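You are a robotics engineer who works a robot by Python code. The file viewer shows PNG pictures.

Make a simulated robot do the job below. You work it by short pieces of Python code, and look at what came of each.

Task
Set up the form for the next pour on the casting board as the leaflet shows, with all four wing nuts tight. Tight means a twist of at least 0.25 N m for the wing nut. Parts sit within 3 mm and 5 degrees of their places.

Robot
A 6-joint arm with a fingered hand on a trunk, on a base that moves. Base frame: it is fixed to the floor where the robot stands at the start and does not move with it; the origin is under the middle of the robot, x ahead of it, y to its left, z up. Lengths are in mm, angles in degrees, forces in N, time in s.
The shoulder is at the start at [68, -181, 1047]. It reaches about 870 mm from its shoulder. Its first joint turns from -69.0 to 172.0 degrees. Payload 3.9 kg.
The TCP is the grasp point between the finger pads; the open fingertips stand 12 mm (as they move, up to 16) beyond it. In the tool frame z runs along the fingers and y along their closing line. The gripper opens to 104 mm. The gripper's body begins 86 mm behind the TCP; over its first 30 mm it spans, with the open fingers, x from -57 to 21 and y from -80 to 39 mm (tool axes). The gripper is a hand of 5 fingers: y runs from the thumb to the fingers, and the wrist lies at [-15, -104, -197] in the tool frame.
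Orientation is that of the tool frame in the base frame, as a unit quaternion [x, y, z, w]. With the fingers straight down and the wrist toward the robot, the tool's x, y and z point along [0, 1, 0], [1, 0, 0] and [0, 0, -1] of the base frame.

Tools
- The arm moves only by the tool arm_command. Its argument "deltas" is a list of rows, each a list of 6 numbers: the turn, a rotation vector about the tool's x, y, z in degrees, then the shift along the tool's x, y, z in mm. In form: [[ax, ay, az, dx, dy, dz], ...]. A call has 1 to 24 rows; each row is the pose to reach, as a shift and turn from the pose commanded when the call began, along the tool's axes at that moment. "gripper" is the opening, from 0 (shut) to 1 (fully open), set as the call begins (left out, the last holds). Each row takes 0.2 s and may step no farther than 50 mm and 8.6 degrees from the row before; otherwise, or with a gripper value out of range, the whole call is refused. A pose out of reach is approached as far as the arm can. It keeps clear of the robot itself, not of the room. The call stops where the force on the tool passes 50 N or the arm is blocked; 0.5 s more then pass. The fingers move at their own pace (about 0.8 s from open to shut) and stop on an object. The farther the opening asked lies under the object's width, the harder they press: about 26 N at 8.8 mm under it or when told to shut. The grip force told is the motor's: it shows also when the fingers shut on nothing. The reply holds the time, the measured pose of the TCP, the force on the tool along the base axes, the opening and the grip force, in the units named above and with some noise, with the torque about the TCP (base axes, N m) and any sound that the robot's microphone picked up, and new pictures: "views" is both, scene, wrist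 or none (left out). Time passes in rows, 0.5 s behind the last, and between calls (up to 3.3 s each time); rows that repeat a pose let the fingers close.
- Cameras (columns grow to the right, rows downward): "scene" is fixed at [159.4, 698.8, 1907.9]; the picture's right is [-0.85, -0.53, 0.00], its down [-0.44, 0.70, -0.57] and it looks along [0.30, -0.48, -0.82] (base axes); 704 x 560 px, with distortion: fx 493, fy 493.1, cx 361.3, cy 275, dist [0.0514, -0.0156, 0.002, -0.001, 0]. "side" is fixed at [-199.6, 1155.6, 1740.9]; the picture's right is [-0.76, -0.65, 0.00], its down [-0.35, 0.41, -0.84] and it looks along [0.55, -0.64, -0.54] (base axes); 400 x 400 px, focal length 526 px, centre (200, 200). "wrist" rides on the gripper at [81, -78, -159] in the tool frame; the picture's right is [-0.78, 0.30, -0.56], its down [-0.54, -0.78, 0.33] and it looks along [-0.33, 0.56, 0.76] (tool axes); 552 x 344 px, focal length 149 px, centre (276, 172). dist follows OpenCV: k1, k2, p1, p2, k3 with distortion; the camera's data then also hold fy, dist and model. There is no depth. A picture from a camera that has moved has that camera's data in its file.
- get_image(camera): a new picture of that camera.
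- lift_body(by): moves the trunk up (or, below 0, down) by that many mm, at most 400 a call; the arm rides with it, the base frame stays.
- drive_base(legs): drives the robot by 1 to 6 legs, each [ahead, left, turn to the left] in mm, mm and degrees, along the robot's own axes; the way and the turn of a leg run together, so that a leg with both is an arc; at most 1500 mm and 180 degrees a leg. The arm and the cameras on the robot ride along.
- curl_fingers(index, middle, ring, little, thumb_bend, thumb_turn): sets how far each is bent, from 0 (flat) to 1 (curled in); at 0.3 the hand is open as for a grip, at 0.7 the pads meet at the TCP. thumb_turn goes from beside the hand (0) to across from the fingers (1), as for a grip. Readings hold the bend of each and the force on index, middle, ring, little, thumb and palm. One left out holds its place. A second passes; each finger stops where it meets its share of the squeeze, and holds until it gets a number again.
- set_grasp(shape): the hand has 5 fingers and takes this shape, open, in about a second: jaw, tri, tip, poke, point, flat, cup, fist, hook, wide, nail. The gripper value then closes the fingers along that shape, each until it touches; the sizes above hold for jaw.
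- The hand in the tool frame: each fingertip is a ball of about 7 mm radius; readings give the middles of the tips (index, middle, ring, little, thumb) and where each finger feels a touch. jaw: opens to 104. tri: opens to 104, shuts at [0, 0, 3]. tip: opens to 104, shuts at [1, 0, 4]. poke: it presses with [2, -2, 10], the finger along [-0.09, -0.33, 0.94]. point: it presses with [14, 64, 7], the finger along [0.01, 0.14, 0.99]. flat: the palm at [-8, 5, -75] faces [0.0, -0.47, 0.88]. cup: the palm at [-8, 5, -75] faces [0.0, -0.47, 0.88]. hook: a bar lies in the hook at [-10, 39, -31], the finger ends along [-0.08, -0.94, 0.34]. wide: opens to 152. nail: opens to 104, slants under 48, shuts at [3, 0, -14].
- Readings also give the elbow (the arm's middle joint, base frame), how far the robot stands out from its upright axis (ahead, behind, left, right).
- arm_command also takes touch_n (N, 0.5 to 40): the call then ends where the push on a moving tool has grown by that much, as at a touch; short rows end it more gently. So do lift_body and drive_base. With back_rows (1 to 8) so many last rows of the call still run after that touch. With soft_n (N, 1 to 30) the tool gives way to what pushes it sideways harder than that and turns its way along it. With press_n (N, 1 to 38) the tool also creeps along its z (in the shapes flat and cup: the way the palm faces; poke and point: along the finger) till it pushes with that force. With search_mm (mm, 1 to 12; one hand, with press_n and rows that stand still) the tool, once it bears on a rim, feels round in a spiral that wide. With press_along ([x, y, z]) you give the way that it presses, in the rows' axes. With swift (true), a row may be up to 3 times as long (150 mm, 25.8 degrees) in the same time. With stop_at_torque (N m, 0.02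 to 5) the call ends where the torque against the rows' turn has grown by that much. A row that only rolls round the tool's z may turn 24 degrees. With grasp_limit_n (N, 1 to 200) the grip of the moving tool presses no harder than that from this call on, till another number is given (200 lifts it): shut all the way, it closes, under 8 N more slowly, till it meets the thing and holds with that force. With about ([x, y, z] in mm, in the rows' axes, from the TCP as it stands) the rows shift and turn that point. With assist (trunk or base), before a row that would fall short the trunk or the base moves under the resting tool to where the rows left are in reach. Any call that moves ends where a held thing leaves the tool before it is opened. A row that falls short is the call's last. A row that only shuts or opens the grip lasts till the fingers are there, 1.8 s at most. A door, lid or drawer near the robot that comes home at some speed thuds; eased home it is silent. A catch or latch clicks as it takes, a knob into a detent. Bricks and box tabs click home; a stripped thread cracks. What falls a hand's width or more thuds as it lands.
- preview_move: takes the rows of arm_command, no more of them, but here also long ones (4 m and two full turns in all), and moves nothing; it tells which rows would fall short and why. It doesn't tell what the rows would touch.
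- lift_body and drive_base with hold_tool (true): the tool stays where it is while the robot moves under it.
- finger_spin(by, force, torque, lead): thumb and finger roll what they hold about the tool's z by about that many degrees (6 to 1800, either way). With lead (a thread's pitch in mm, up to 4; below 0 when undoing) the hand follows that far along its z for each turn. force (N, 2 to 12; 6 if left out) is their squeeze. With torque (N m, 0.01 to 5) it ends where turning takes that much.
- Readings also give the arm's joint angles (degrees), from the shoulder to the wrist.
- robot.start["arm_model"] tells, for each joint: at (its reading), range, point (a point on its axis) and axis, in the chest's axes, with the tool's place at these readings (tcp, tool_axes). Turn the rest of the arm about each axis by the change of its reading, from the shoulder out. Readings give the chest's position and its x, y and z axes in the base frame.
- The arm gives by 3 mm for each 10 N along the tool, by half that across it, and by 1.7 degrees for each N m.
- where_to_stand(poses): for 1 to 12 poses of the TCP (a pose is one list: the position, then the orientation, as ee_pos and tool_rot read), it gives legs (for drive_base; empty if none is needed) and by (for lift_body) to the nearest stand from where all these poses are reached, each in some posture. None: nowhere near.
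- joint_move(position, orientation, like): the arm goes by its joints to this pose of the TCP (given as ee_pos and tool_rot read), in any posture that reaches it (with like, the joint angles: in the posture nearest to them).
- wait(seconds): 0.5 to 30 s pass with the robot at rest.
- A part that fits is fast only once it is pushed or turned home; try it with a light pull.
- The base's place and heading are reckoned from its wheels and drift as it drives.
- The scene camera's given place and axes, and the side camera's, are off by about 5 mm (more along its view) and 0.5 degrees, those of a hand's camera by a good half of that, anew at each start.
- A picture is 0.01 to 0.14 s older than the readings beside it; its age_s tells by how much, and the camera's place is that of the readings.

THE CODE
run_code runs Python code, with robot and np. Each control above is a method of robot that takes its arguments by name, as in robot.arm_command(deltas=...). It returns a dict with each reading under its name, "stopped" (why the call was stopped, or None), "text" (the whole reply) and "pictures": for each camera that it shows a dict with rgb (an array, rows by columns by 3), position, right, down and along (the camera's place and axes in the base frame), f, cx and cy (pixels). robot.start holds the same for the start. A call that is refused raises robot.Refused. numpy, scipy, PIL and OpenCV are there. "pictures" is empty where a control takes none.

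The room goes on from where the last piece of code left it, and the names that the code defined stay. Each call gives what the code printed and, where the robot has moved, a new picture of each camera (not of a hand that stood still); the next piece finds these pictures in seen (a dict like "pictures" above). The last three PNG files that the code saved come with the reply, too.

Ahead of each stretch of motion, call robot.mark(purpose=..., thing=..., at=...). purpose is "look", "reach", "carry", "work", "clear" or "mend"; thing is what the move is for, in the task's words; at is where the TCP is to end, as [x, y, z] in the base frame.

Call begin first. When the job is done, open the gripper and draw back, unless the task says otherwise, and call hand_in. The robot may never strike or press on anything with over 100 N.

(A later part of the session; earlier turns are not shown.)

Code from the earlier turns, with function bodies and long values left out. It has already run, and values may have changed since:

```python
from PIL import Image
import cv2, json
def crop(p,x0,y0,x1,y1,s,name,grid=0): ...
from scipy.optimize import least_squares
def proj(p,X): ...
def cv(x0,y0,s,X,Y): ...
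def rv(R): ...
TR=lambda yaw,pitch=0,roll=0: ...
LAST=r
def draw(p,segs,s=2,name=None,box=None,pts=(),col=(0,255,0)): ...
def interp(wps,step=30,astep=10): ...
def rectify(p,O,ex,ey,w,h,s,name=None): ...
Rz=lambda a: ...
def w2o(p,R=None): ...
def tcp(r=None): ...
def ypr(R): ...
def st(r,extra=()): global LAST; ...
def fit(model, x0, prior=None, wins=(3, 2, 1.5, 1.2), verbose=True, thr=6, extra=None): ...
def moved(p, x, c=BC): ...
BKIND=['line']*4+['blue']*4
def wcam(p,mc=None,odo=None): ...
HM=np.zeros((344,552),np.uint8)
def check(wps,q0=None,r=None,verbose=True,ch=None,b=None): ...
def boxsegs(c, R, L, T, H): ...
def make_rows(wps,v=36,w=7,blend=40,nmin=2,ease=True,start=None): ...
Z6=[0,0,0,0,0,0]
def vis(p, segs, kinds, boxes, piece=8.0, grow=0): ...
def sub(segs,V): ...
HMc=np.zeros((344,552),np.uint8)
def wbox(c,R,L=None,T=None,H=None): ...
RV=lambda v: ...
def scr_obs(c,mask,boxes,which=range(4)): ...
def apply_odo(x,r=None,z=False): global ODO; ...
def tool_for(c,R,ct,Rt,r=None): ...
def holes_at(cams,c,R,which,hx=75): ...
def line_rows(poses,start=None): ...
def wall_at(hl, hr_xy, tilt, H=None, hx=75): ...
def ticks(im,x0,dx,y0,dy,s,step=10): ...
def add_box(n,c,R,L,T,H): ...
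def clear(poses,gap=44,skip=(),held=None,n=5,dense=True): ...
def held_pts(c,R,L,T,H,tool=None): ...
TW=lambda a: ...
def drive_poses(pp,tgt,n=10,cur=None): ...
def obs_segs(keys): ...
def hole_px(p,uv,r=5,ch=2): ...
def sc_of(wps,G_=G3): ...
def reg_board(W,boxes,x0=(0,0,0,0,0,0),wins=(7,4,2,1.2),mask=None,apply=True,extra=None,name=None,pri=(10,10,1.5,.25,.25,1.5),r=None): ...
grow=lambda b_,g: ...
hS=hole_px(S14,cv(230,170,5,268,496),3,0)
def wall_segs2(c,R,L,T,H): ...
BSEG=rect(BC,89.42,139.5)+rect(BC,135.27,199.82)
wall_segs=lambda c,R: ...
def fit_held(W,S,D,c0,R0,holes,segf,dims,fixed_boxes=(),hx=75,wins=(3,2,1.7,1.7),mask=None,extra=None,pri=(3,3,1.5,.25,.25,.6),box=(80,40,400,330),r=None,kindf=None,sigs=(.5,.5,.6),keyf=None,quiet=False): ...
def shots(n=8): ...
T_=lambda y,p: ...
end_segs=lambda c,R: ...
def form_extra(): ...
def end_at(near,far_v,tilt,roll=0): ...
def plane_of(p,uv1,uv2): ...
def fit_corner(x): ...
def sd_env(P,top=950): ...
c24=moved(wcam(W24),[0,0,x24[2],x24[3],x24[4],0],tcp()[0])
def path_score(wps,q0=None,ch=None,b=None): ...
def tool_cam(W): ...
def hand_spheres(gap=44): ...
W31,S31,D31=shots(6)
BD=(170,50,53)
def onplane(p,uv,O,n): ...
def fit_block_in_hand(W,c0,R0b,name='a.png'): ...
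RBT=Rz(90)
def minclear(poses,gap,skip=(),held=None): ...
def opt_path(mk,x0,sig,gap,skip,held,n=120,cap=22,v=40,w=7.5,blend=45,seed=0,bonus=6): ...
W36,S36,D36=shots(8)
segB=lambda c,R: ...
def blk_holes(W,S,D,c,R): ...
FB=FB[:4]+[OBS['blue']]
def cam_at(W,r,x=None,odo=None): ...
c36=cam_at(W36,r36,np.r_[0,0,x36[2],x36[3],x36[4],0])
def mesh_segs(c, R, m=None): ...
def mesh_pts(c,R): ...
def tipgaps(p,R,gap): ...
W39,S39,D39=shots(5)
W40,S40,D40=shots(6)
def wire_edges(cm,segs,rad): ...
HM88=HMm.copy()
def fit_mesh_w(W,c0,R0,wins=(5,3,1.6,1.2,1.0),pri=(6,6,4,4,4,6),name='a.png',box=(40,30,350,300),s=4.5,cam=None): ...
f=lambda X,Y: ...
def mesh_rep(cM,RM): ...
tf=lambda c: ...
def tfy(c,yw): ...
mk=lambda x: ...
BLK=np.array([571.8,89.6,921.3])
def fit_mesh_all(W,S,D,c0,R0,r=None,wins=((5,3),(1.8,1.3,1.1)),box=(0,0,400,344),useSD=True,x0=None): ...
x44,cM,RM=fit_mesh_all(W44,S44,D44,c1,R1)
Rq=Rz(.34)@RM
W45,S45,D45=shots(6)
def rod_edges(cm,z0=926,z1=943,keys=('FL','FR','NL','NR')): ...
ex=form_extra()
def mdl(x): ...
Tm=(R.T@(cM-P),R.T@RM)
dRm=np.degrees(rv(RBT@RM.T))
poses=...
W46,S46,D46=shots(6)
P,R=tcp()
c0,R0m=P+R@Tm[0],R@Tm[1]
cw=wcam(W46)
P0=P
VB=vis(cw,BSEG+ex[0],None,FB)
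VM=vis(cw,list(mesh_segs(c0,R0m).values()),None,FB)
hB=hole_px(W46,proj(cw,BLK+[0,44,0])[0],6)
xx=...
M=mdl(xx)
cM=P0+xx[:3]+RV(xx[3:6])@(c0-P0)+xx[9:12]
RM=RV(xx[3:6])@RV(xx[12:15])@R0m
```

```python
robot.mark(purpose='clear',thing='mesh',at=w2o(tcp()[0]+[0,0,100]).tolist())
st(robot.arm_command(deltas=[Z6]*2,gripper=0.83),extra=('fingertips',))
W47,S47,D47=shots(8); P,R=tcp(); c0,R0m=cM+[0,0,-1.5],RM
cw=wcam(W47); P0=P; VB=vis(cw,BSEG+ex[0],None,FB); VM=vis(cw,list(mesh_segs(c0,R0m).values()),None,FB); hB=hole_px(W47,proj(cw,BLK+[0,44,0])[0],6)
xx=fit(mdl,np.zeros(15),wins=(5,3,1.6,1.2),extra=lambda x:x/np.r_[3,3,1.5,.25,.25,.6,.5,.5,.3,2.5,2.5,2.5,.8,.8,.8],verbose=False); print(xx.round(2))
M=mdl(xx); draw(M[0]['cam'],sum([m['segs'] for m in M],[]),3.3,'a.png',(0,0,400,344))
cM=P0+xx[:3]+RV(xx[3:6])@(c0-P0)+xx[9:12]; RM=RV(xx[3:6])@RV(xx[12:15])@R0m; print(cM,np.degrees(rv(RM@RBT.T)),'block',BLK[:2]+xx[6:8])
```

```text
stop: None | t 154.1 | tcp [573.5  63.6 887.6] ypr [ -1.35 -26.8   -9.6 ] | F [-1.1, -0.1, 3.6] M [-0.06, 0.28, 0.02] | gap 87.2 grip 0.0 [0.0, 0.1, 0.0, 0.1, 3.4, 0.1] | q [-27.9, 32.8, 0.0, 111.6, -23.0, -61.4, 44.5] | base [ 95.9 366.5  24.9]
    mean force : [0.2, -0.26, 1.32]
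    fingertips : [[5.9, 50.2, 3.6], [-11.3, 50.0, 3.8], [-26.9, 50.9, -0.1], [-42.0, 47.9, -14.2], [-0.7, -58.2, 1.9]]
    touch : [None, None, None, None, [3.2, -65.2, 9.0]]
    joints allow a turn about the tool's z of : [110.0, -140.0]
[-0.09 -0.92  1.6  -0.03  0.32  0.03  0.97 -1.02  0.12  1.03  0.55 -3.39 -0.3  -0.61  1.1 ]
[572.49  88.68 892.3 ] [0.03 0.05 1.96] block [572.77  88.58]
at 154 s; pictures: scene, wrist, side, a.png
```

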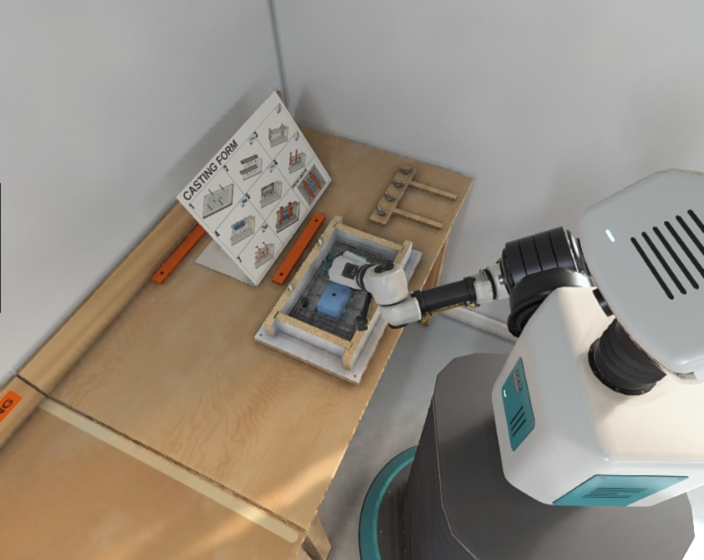

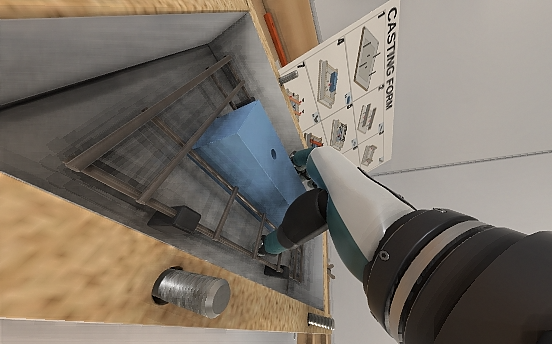

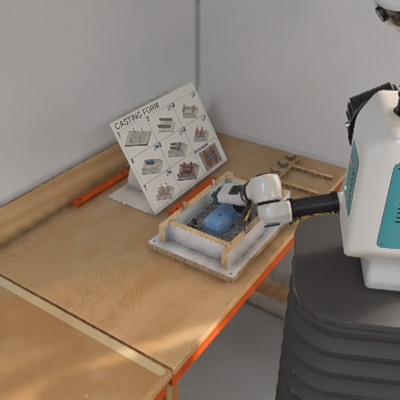

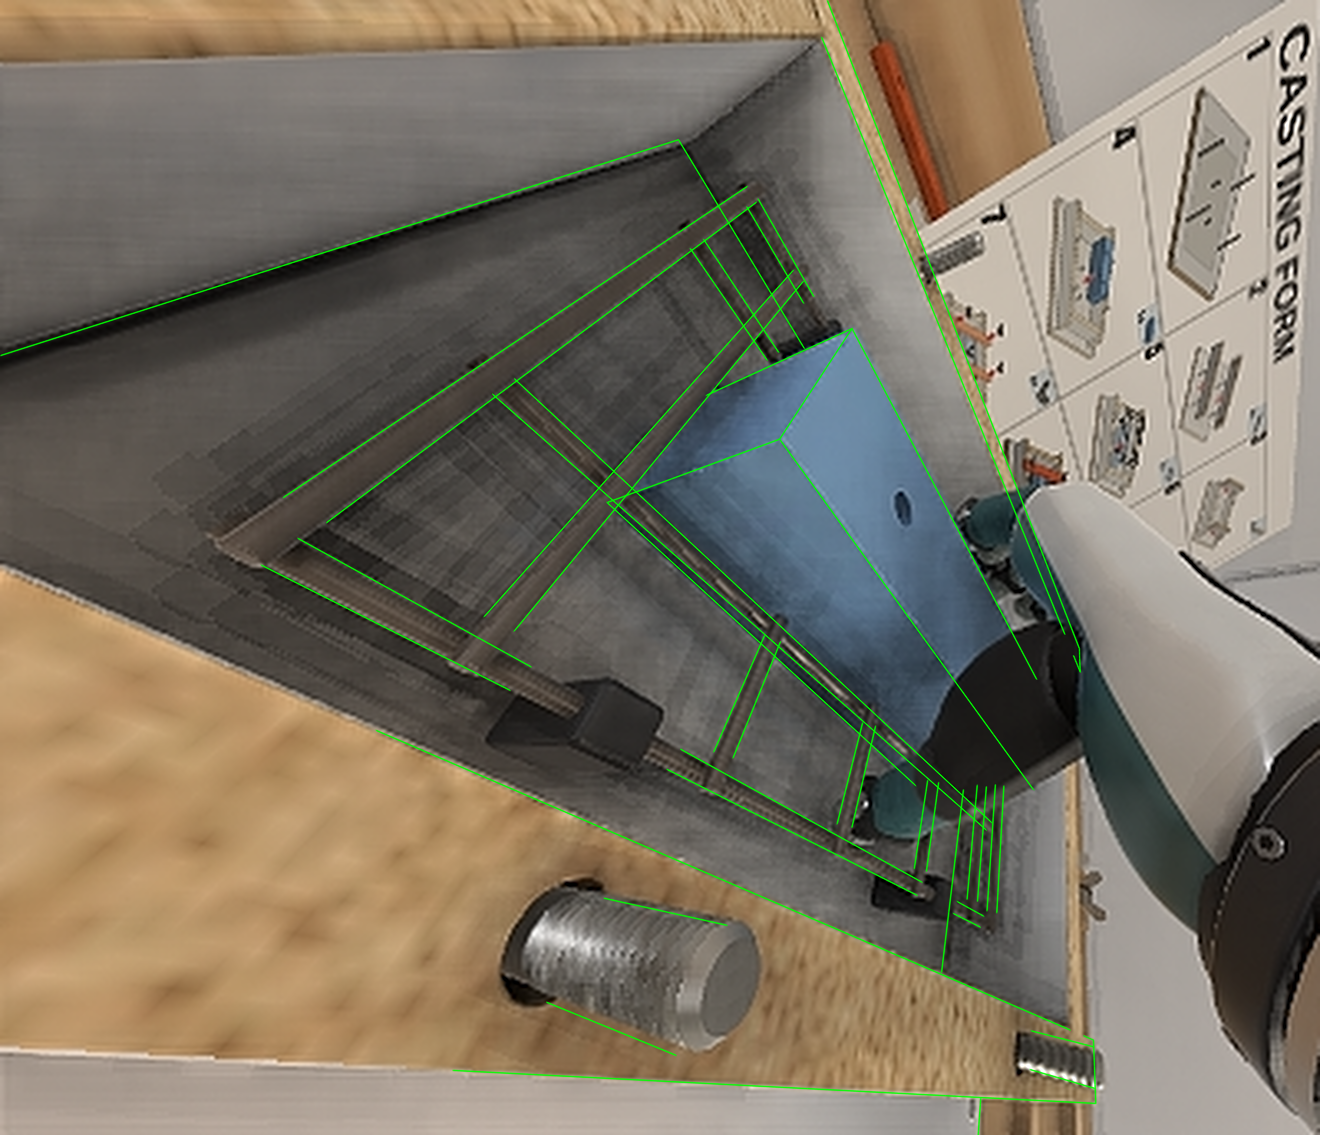

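```python
MESH=(cM.copy(),RM.copy()); add_box('mesh',[572.2,90,898],RBT,240,148,30)
b1c=np.array([745.65,3.25,861.]); Rb1=Rz(90+np.degrees(np.arctan2(747.7-743.6,199.3))); BARD=[235,26,11.]
cams=[S39,D39,S31,D31,c24,c36]
ims=[]
for cm in(S31,D31,c24):
    im=rectify(cm,np.array([775,140,861.]),np.array([0,-1,0.]),np.array([-1,0,0.]),270,60,5.5); ims.append(ticks(im,140,-1,775,-1,5.5,10))
Image.fromarray(np.vstack(ims)).save('a.png')
crop(W40,255,265,335,325,12,'b.png'); print(c24['position'])
```

```text
[ 549.45  -19.79 1169.26]
at 154 s; pictures: a.png, b.png
```

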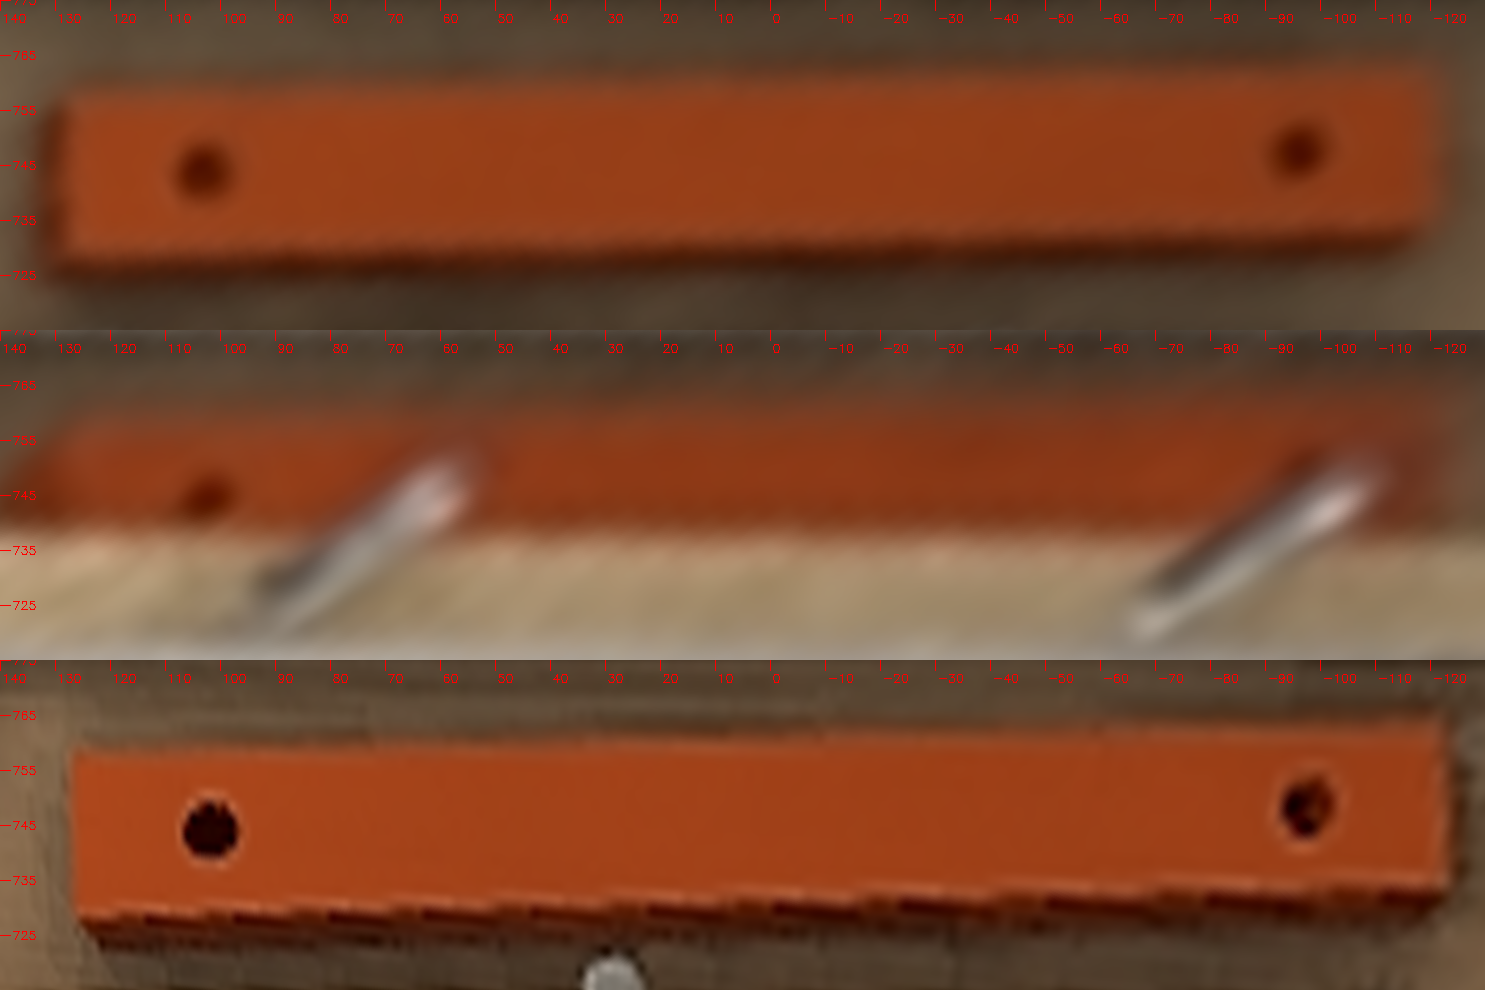

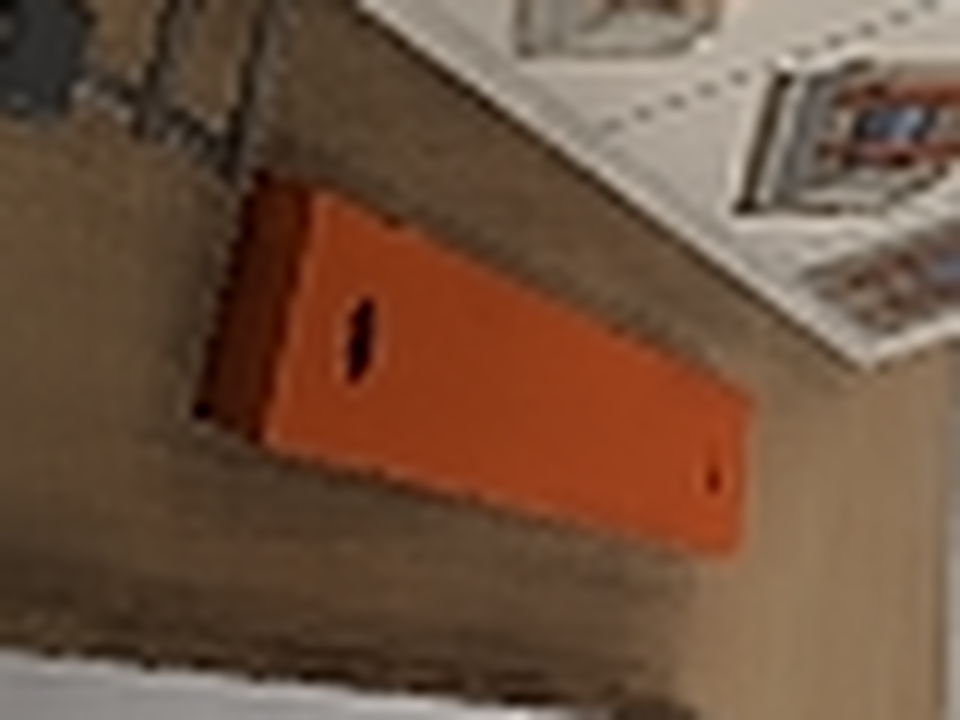

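```python
cw=wcam(W40); f=lambda X,Y:cv(255,265,12,X,Y)
cor=[((125,15,0),f(268,442)),((125,-15,0),f(318,188)),((125,15,-1),f(192,412)),((125,-15,-1),f(256,168)),((-125,15,0),f(738,558)),((-125,-15,0),f(752,398)),((99.5,0,0),f(360,341)),((-99.5,0,0),f(712,473))]
so=least_squares(lambda x:np.r_[np.concatenate([proj(cw,b1c+x[:3]+RV(x[3:6])@Rb1@(np.array(X)*[1,1,x[6]]))[0]-uv for X,uv in cor])/.3,x[3:6]/.6],np.r_[np.zeros(6),10]); print(so.x.round(2),np.abs(so.fun).max())
BARD=[250,30,10.]; b1c=np.array([745.7,3.0,860.]); add_box('bar1',b1c,Rb1,*BARD)
for yw,pit,rol in((1.2+6,3,0),(7.2,3,-2),(7.2,3,2)):
    Rk=TR(yw,pit,rol); pk=np.array([745.7,3+3,862.]); g=46/2+7.5
    print([round((pk+Rk@t)[2]-850,1) for t in([5.6,g,3.8],[-11,g,4],[-27.6,g,.5],[0,-g,2.7])],end=''); clear([(pk+[0,0,100],Rk),(pk,Rk)],gap=46,skip=('table',),n=6)
```

```text
[ -1.48 -11.35  -4.13  -0.25  -0.1   -0.55  11.83] 1.5350609714352004
[np.float64(8.5), np.float64(7.4), np.float64(10.1), np.float64(9.3)]  clear: [('leaflet', -3, [-26, 48, -27]), ('board', -3, [0, -33, -8]), ('bar1', 8, [0, -30, 3]), ('wF', 13, [3, -42, -52]), ('stand', 17, [-42, 48, -40]), ('rodFR', 18, [3, -42, -52])]
[np.float64(9.6), np.float64(8.5), np.float64(11.1), np.float64(8.2)]  clear: [('board', -3, [0, -33, -8]), ('leaflet', -1, [-26, 48, -27]), ('bar1', 8, [0, -30, 3]), ('wF', 11, [3, -42, -52]), ('rodFR', 17, [3, -42, -52]), ('stand', 19, [-42, 48, -40])]
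[np.float64(7.4), np.float64(6.4), np.float64(9.0), np.float64(10.4)]  clear: [('leaflet', -5, [-26, 48, -27]), ('board', -2, [0, -33, -8]), ('bar1', 8, [5, 30, 4]), ('wF', 15, [3, -42, -52]), ('stand', 16, [-42, 48, -40]), ('rodFR', 20, [3, -42, -52])]
at 154 s; pictures: none, as the robot has not moved
```

```python
def ring_draw(cm,r,C,rad,box,s):
    P,R=r; im=crop(cm,*box,s,None).copy()
    for c,r_ in zip(C,rad):
        c=P+R@np.array(c,float); d_=c-cm['position']; e1=np.cross(d_,[1,0,0]); e1/=np.linalg.norm(e1); e2=np.cross(d_,e1); e2/=np.linalg.norm(e2)
        uv=proj(cm,[c+r_*(np.cos(a)*e1+np.sin(a)*e2) for a in np.linspace(0,2*np.pi,24)]); cv2.polylines(im,[((uv-box[:2]+.5)*s).astype(np.int32)],True,(0,255,0),1)
    return im
pose36=(np.array([576.8+1.2,72.6+.15,937.5]),TR(7.9-.19,36.23,-4.08)); print(ypr(pose36[1]))
C=[[6,27,3.5],[6,37,-8],[6,46,-28],[-11,54,-26],[0,-32,3],[0,-38,-17],[3,-42,-52]]; rad=[7,7.5,8.5,8.5,7.5,8.5,12]
Image.fromarray(np.hstack([ring_draw(S36,pose36,C,rad,(315,228,375,290),12),ring_draw(D36,pose36,C,rad,(205,155,265,217),12)])).save('a.png')
Image.fromarray(np.hstack([crop(S36,315,228,375,290,12,None),crop(D36,205,155,265,217,12,None)])).save('b.png')
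Image.fromarray(np.hstack([crop(S39,205,250,285,320,9,None),crop(D39,115,140,195,210,9,None)])).save('c.png')
```

```text
[ 7.71 36.23 -4.08]
at 154 s; pictures: a.png, b.png, c.png
```

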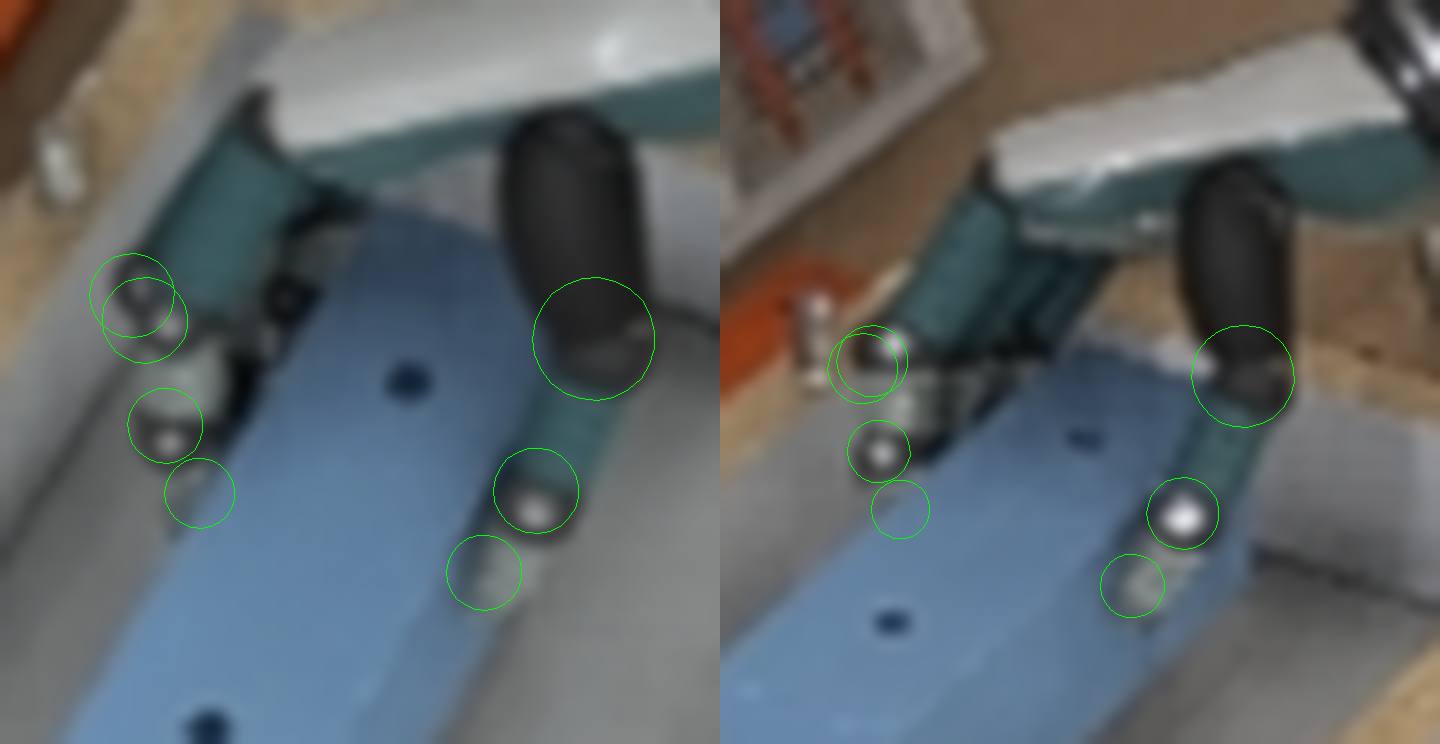

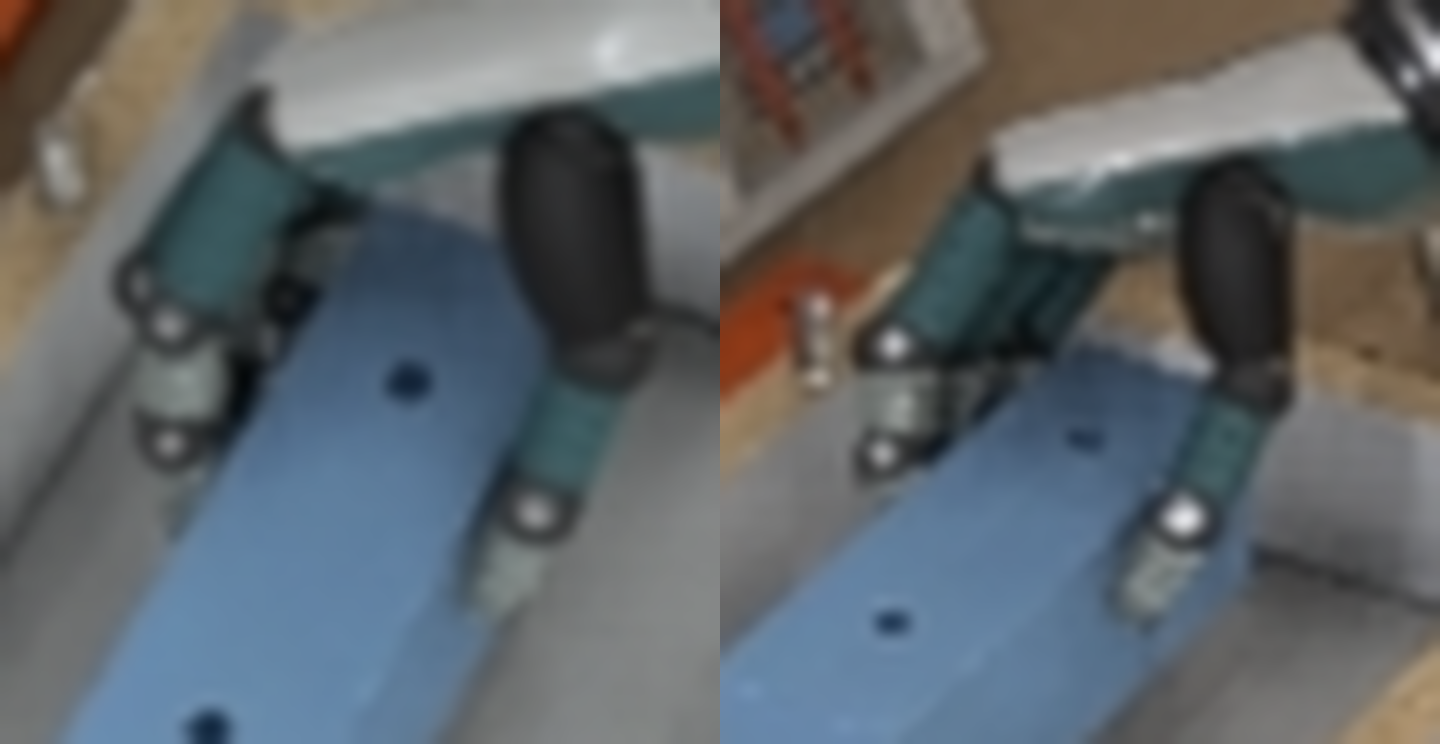

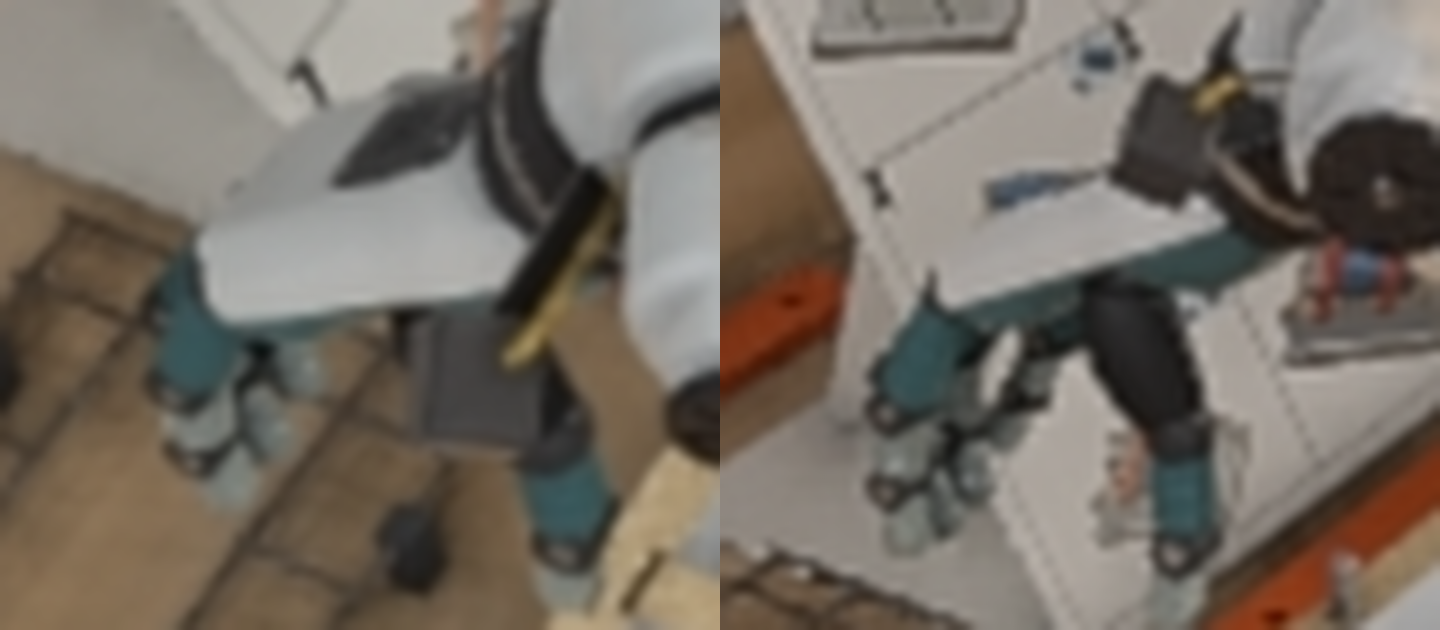

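```python
BARD=[250,30,11.5]; b1c=np.array([745.7,3.0,861.5]); add_box('bar1',b1c,Rb1,*BARD)
p0,R0=tcp(); Rk=TR(1.2,0,0); hov=np.array([735,6,975.])
wps=[(p0+[0,0,62],R0),(np.array([640,45,992.]),RV(np.degrees(rv(Rk@R0.T))*.5)@R0),(hov,Rk)]
rows,poses=make_rows(wps,34,7,30,2,True,None); clear([tcp()]+poses[1:],gap=87,skip=('mesh','board','table')); check([tcp()]+poses+[(np.array([746,3,862.]),Rk)]); print([np.round(p-p0).tolist() for p,R in poses[:4]])
pv=robot.preview_move(deltas=rows)['text']; print(pv[:60])
if pv.startswith('every'):
    st(robot.arm_command(deltas=rows))
    robot.mark(purpose='reach',thing='first clamp bar',at=w2o([746,3,862.]).tolist())
    st(robot.set_grasp(shape='tip'),extra=('fingertips','bend'))
    W48,S48,D48=shots(6); r48=LAST
    draw(wcam(W48),obs_segs(['bar1','wF'])+list(mesh_segs(*MESH).values()),2.6,'a.png'); draw(S48,list(mesh_segs(*MESH).values()),8,'b.png',(270,230,410,370))
```

```text
clear: [('blue', 10, [6, 44, -52]), ('wF', 19, [6, 64, -24]), ('rodFR', 20, [0, -51, 3]), ('wN', 29, [3, -43, -52]), ('rodNL', 33, [84, -83, -166])]
  UNREACHED [606.23  54.43 970.25] 15.130101191792496 [-38.  69.   0. 122.   1. -64.  69.]
  UNREACHED [619.2   50.79 978.61] 52.70944465879011 [-37.  71.   0. 121.   8. -62.  69.]
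  UNREACHED [633.49  46.08 983.27] 56.09656418876675 [-36.  74.   0. 119.  13. -58.  69.]
  UNREACHED [647.78  41.38 987.93] 79.81312170191704 [-27.  68.   0. 118.  25. -60.  55.]
  UNREACHED [662.43  35.58 986.65] 77.67318750155009 [-26.  71.   0. 115.  29. -56.  55.]
  UNREACHED [677.08  29.78 985.36] 68.81487692480162 [-26.  74.   0. 110.  33. -51.  55.]
  UNREACHED [691.56  23.83 982.77] 36.56897493060137 [-32.  82.   0. 105.  33. -41.  64.]
  check: joint margin 22, self 128 mm, room 52 mm, |q6| 41 end q [  7.  45.  69.  38. -46.  12.]
[[0.0, 0.0, 17.0], [2.0, -1.0, 49.0], [20.0, -6.0, 74.0], [46.0, -13.0, 91.0]]
would fall short: row 4, 5, 6, 7, 8, 9 (row 4: the arm can't
at 154 s; pictures: scene, wrist, side
```

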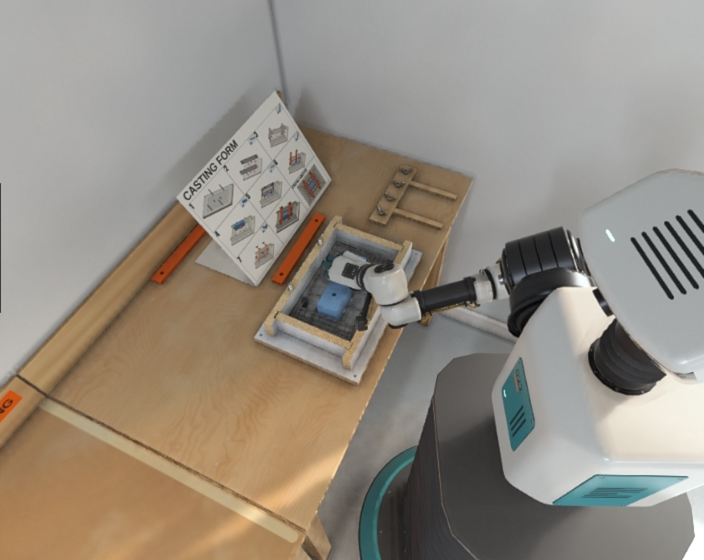

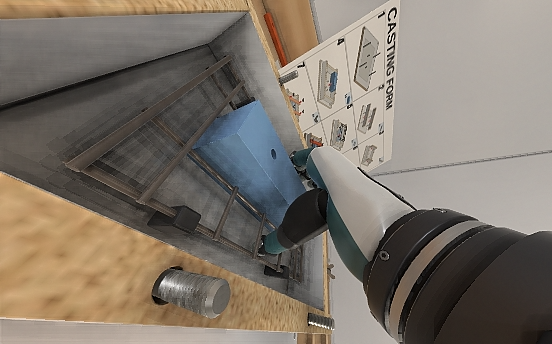

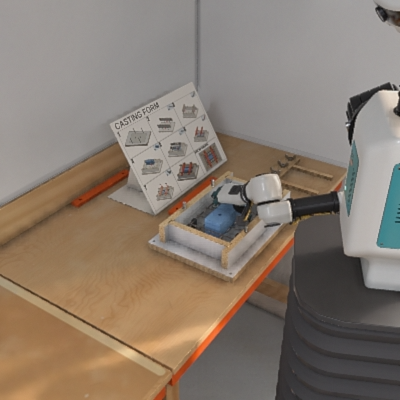

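```python
dRk=np.degrees(rv(Rk@R0.T))
mk=lambda x:[(p0+[0,0,60],R0),(x[0:3],RV(dRk*x[3])@R0),(x[4:7],RV(dRk*x[7])@R0),(np.r_[x[8],x[9],x[10]],Rk)]
def opt_path(mk,x0,sig,gap,skip,held,n=120,cap=22,v=40,w=7.5,blend=45,seed=0,bonus=6,first=0,pen=None):
    rng=np.random.default_rng(seed)
    def f(x):
        wps=mk(x); rows,poses=make_rows(wps,v,w,blend,2,True,None); s_,_=path_score([tcp()]+poses)
        if s_<-20: return -99,None
        c_=minclear(interp(([tcp()]+poses)[first:],18,6),gap,skip,held); return min(s_+bonus,c_[0],cap)-.15*len(rows)-(pen(x) if pen else 0),(round(s_,1),c_,len(rows))
    x=np.array(x0,float); b,info=f(x)
    for i in range(n):
        y=x+rng.normal(size=len(x))*np.array(sig)*(1 if i<n/2 or b<-50 else .5); b2,i2=f(y)
        if b2>b: x,b,info=y,b2,i2
    print(x.round(2),info); return mk(x)
wps=opt_path(mk,[610,95,975,.05,690,90,980,.5,742,30,965],[10,12,6,.05]*2+[2,6,4],87,('mesh','board','table','blue'),None,n=150,cap=18,v=34,w=7,blend=30,bonus=4)
rows,poses=make_rows(wps,34,7,30,2,True,None); qs=check([tcp()]+poses+[(np.array([746,3,862.]),Rk)]); clear([tcp()]+poses[1:],gap=87,skip=('mesh','board','table')); print([np.round(p-p0).tolist() for p,R in poses])
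for V_ in(15.1,165.1):
    w_=[(np.array([746,3,862.]),Rk),(np.array([740,3,965.]),TR(5)),(np.array([650,V_,970.]),TR(45)),(np.array([572,V_,965.]),TR(90)),(np.array([572,V_,934.]),TR(90))]; check(w_,q0=qs[-1])
print(robot.preview_move(deltas=rows)['text'][:80])
```

```text
[610.41  67.1  973.69  -0.01 682.68  83.47 978.1    0.52 744.09  29.23 970.47] (np.float64(22.8), (np.float64(18.94144038431849), 'wF'), 9)
  check: joint margin 23, self 128 mm, room 52 mm, |q6| 46 end q [  7.  45.  69.  38. -46.  12.]
  clear: [('blue', 10, [6, 44, -52]), ('wF', 19, [6, 64, -24]), ('rodFR', 21, [0, -51, 3]), ('wN', 29, [3, -43, -52]), ('rodNL', 33, [84, -83, -166])]
[[0.0, 0.0, 18.0], [2.0, 0.0, 52.0], [24.0, 2.0, 76.0], [55.0, 8.0, 87.0], [88.0, 15.0, 89.0], [120.0, 9.0, 89.0], [146.0, -12.0, 86.0], [163.0, -28.0, 84.0], [171.0, -34.0, 83.0]]
  UNREACHED [701.43   8.19 967.14] 3.7942367949153897 [-34.  90.   0.  93.  78. -19.  14.]
  UNREACHED [688.57   9.91 967.86] 24.42551981208707 [-51. 109.   0.  94. 102.  -1.   4.]
  UNREACHED [675.71  11.64 968.57] 23.34812463556502 [-45. 108.   0.  82. 164. -17. -63.]
  UNREACHED [662.86  13.37 969.29] 30.30029919698119 [-43. 107.   0.  83. 164. -20. -69.]
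  UNREACHED [650.   15.1 970. ] 38.38690894892135 [-42. 107.   0.  83. 164. -22. -74.]
  UNREACHED [640.25  15.1  969.38] 41.077761762177616 [-42. 106.   0.  83. 164. -25. -79.]
  UNREACHED [630.5   15.1  968.75] 43.13732896050078 [-42. 106.   0.  83. 164. -28. -83.]
  UNREACHED [620.75  15.1  968.12] 44.33978844380575 [-42. 106.   0.  83. 164. -30. -88.]
  UNREACHED [611.   15.1 967.5] 44.59980592579367 [-42. 106.   0.  83. 164. -34. -93.]
  UNREACHED [601.25  15.1  966.88] 43.97282719077451 [-43. 106.   0.  83. 164. -37. -98.]
  UNREACHED [591.5   15.1  966.25] 42.61796738262336 [ -44.  106.    0.   82.  164.  -40. -102.]
  UNREACHED [581.75  15.1  965.62] 40.76068966452305 [ -45.  107.    0.   82.  164.  -43. -107.]
  UNREACHED [572.   15.1 965. ] 38.67223499036255 [ -46.  107.    0.   82.  164.  -46. -111.]
  UNREACHED [572.   15.1 949.5] 12.562560277307584 [ -49.  106.    0.   78.  164.  -52. -116.]
  UNREACHED [572.   15.1 934. ] 25.023743359476136 [ -51.  106.    0.   77.  164.  -51. -118.]
  check: joint margin 0, self 171 mm, room 60 mm, |q6| 1 end q [ -51.  106.   77.  164.  -51. -118.]
  check: joint margin 33, self 171 mm, room 60 mm, |q6| 45 end q [-13.  67. 107.  95. -62. -59.]
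every row is in reach
fingertips at the last pose, as now bent (base frame): [[7
at 154 s; pictures: scene, wrist, side
```

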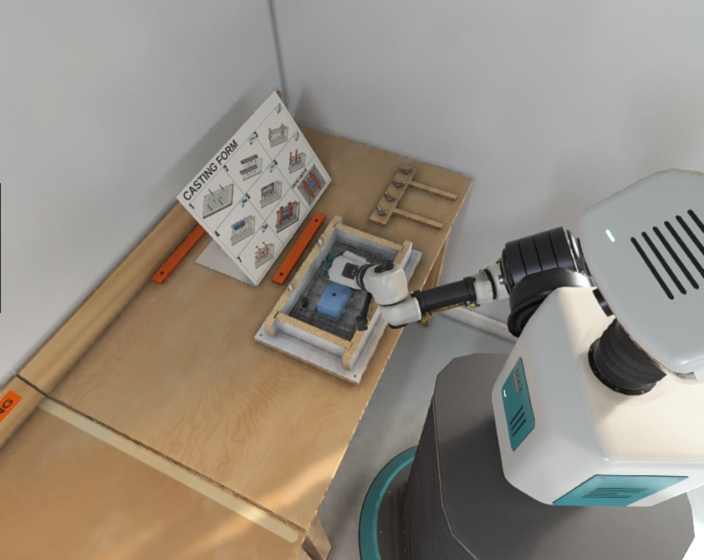

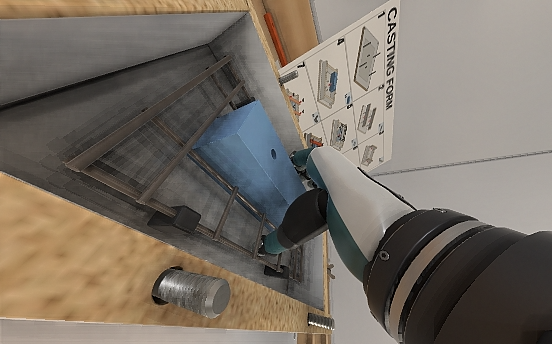

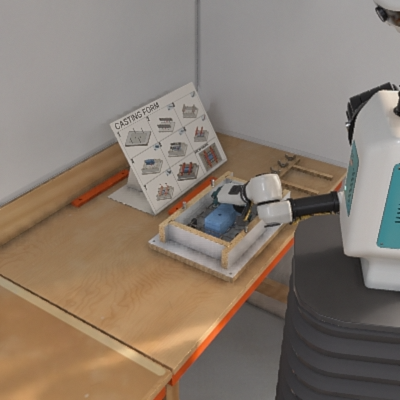

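```python
st(robot.arm_command(deltas=rows))
if LAST['stopped'] is None:
    robot.mark(purpose='reach',thing='first clamp bar',at=w2o([746,3,862.]).tolist())
    st(robot.set_grasp(shape='tip'),extra=('fingertips','bend'))
W48,S48,D48=shots(8); r48=LAST
draw(wcam(W48),obs_segs(['bar1','wF'])+list(mesh_segs(*MESH).values()),2.6,'a.png'); draw(S48,list(mesh_segs(*MESH).values()),8,'b.png',(270,230,410,370))
```

```text
stop: None | t 157.2 | tcp [743.   27.6 970.9] ypr [ 0.84 -0.05 -0.65] | F [-0.1, 0.1, 0.2] M [0.0, 0.03, -0.01] | gap 87.4 grip 0.1 [0.0, 0.0, 0.0, 0.0, 0.0, 0.0] | q [-1.6, 59.3, 0.0, 91.6, 40.4, -55.6, 31.3] | base [ 95.9 366.5  24.9]
    joints allow a turn about the tool's z of : [120.0, -80.0]
stop: None | t 158.1 | tcp [742.8  27.8 970.8] ypr [ 0.84 -0.05 -0.65] | F [-0.1, 0.0, -0.6] M [-0.02, -0.01, -0.03] | gap 97.0 grip 0.1 [0.0, 0.1, 0.1, 0.0, 0.1, 0.1] | q [-1.7, 59.3, 0.0, 91.6, 40.4, -55.7, 31.3] | base [ 95.9 366.5  24.9]
    bend : [0.31, 0.9, 0.93, 0.93, 0.33, 0.97]
    fingertips : [[-0.8, 56.7, 3.2], [-9.1, -3.0, -42.5], [-24.2, -6.7, -51.2], [-36.5, -10.3, -55.3], [-0.1, -59.8, 2.4]]
at 163 s; pictures: scene, wrist, side, a.png, b.png
```

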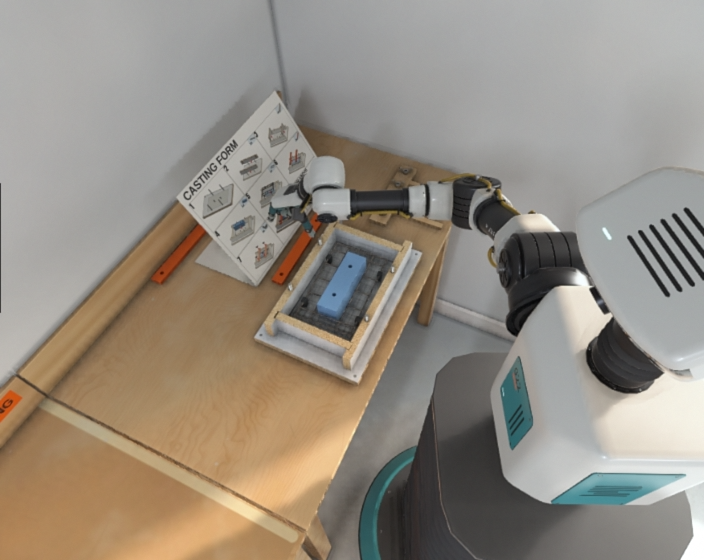

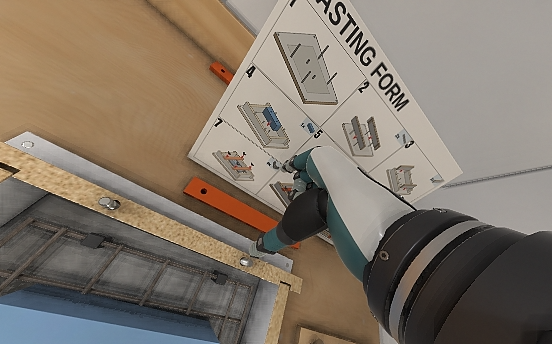

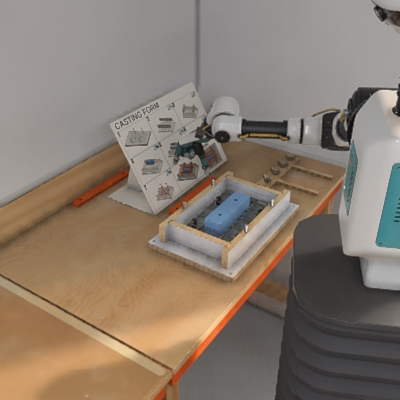

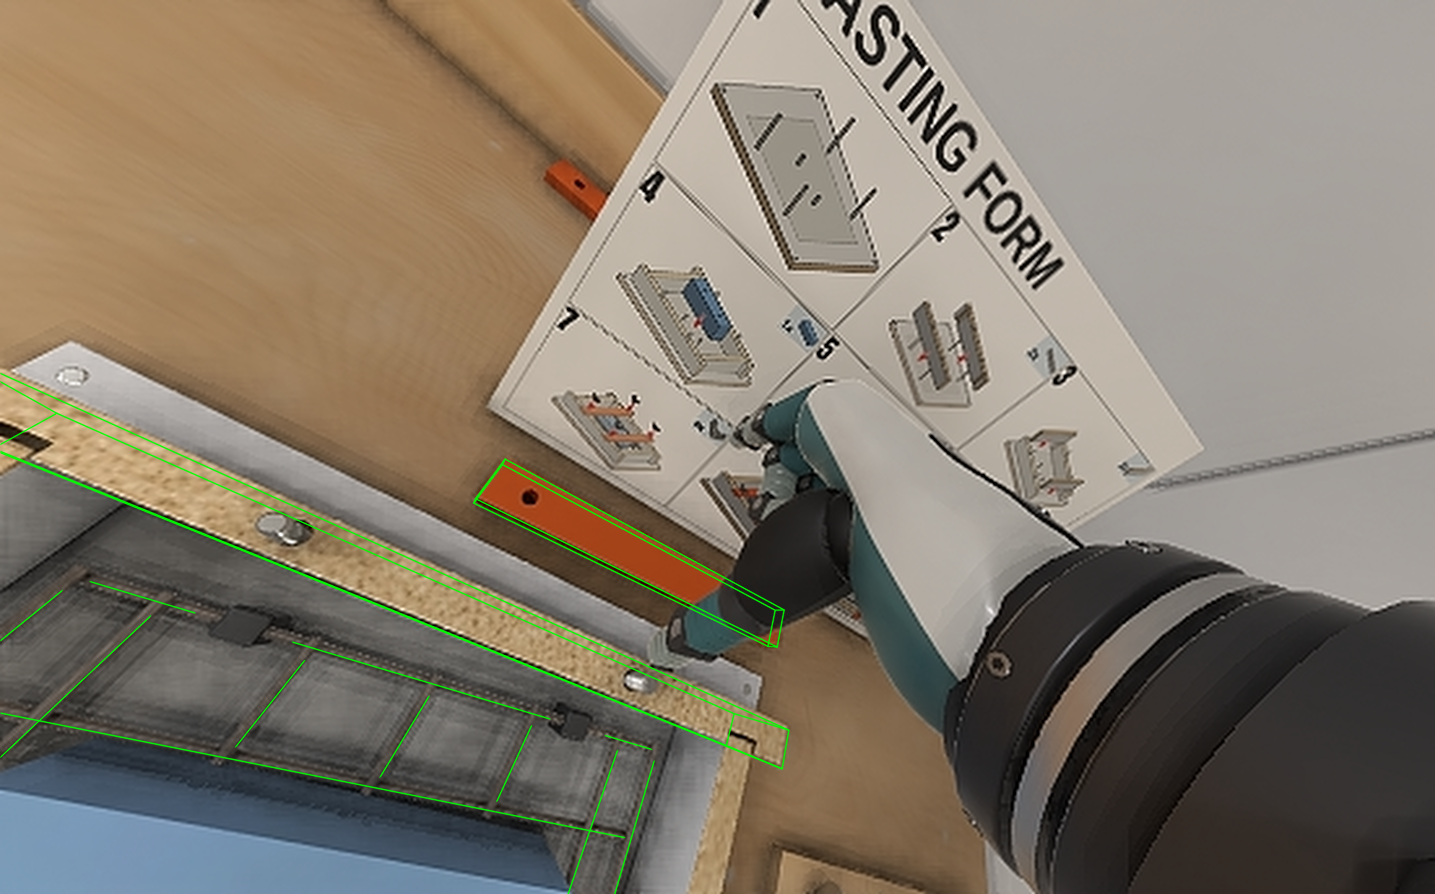

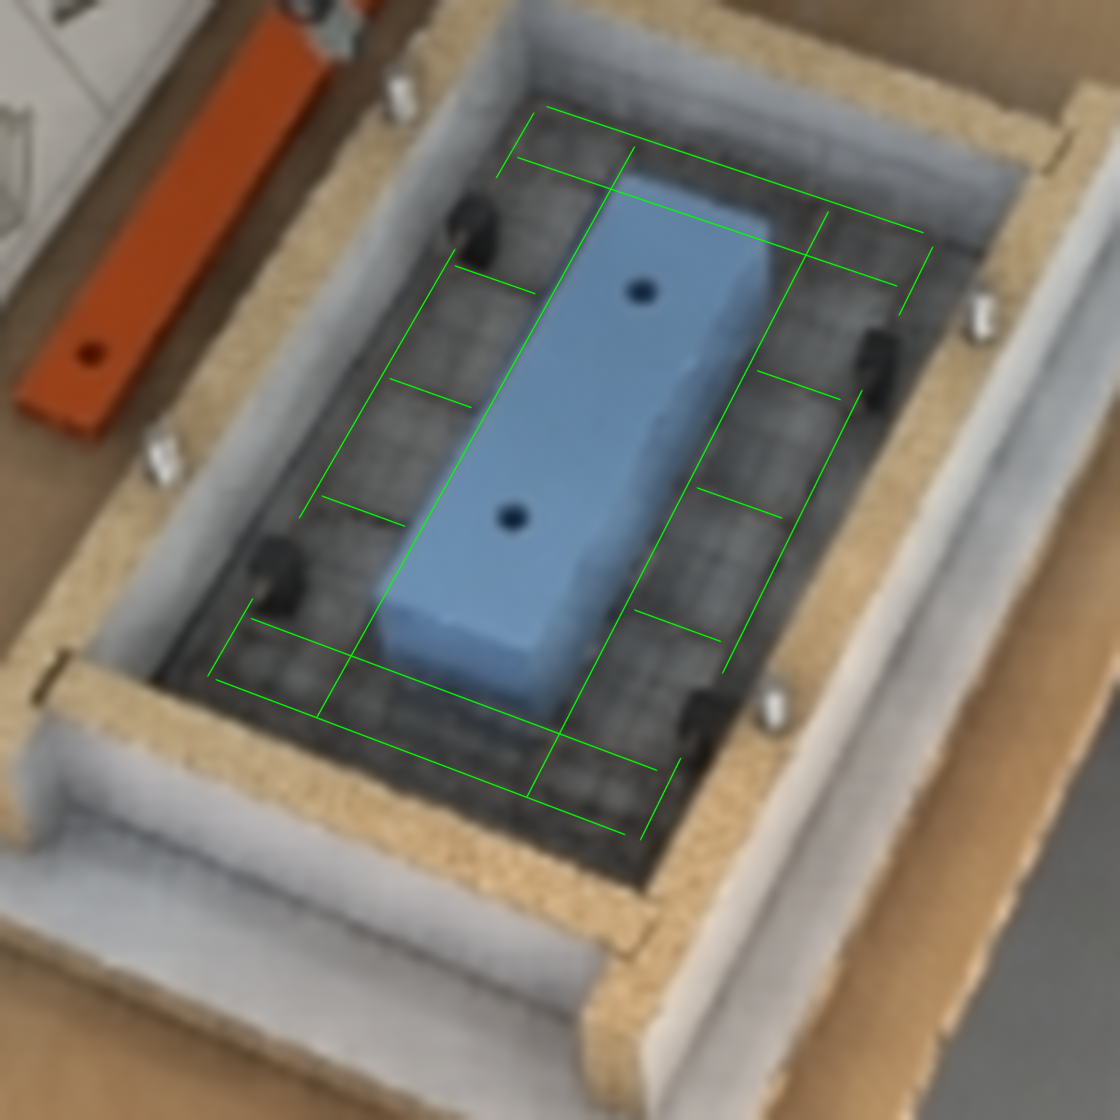

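```python
HMt=np.zeros_like(HM); HMt[:]=np.maximum(HM,HMc); cv2.fillPoly(HMt,[np.array([[246,238],[270,225],[300,240],[275,260],[248,262]])],1)
cw=wcam(W48); P0=tcp()[0]; c0,R0m=MESH; bs=boxsegs(np.array([572.4,89.8,921.3]),RBT,*BD)
fs=BSEG+ex[0]; fk=BKIND+ex[1]; VB=vis(cw,fs,None,FB); VM=vis(cw,list(mesh_segs(c0,R0m).values()),None,FB); hb=hole_px(W48,cv(0,0,2.6,530,497),5)
def mdl(x):
    cm=moved(cw,x[:6],P0); sg=list(mesh_segs(c0+x[6:9],Rz(x[9])@R0m).values()); cb=b1c+np.r_[x[10:12],x[13]]; Rb=Rz(x[12])@Rb1; b_=boxsegs(cb,Rb,250,30,11.5+x[13])
    return [dict(cam=cm,segs=sub(fs,VB),kind=[fk[v[0]] for v in VB],mask=HMt,thr=4),
            dict(cam=cm,segs=wire_edges(cm,sub(sg,VM),2.),kind='chroma',mask=HMt,thr=1.2),
            dict(cam=cm,segs=[b_[k] for k in('tm','tp','te1','bp')],kind=['chroma','edge','edge','edge'],mask=HMt,thr=4,pts=[(cb+Rb@[99.5,0,0],hb,.15)]),
            dict(cam=S48,segs=[],pts=[(cb+Rb@[99.5,0,0],hS,.15)]),dict(cam=S31,segs=[],pts=[(cb+Rb@[-99.5,0,0],hS2,.15)])]
hS=hole_px(S48,proj(S48,b1c+Rb1@[99.5,0,0])[0],3,ch=0); hS2=hole_px(S31,proj(S31,b1c+Rb1@[-99.5,0,0])[0],3,ch=0); hb=hole_px(W48,hb,5,ch=0)
x48=fit(mdl,np.r_[np.zeros(7),1.5,np.zeros(6)],wins=(3,2,1.5,1.2),extra=lambda x:x/np.r_[3,3,1.5,.25,.25,.6,4,4,1.5,3,3,3,2,1.5])
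M=mdl(x48); draw(M[0]['cam'],sum([m['segs'] for m in M[:3]],[]),4.5,'a.png',(0,120,320,344))
print('mesh',c0+x48[6:9],np.degrees(rv(Rz(x48[9])@R0m@RBT.T)),'bar',b1c+np.r_[x48[10:12],x48[13]])
```

```text
x [-2.18 -0.7   1.79 -0.05 -0.71  0.02 -0.47  0.6  -0.06 -0.01  2.68 -0.44 -0.33 -9.05] sd [0.08 0.28 0.22 0.08 0.07 0.02 0.06 0.17 0.21 0.04 0.24 0.36 0.14 0.64]
   edges [(0, 70, -0.34), (1, 31, 0.09), (3, 26, 0.11), (4, 127, 0.25), (5, 6, -0.34), (7, 12, -0.22), (14, 151, -0.23), (15, 142, 0.16), (17, 1, -0.31), (19, 3, -0.21)]
   edges [(6, 8, -0.09), (7, 8, -0.36), (8, 46, 0.47), (9, 50, -0.29), (10, 17, -0.11), (11, 20, -0.38), (16, 84, 0.25), (17, 108, -0.04), (18, 13, 0.48), (19, 9, -0.28), (20, 24, -0.11), (21, 23, -0.08), (22, 37, 0.27), (23, 32, -0.68), (26, 25, 0.17), (27, 26, -0.1), (32, 15, 0.04), (33, 15, -0.23), (36, 17, 0.28), (37, 17, -0.22), (40, 21, 0.39), (41, 20, -0.36)]
   edges [(0, 36, 0.22), (1, 42, -0.27), (2, 8, 0.19), (3, 42, 0.1)]
   pts [[-0.38, -0.34]]
   pts [[-0.42, 1.18]]
   pts [[-0.36, 1.44]]
mesh [572.02  89.28 892.24] [0.03 0.05 1.95] bar [748.38   2.56 852.45]
at 163 s; pictures: a.png
```

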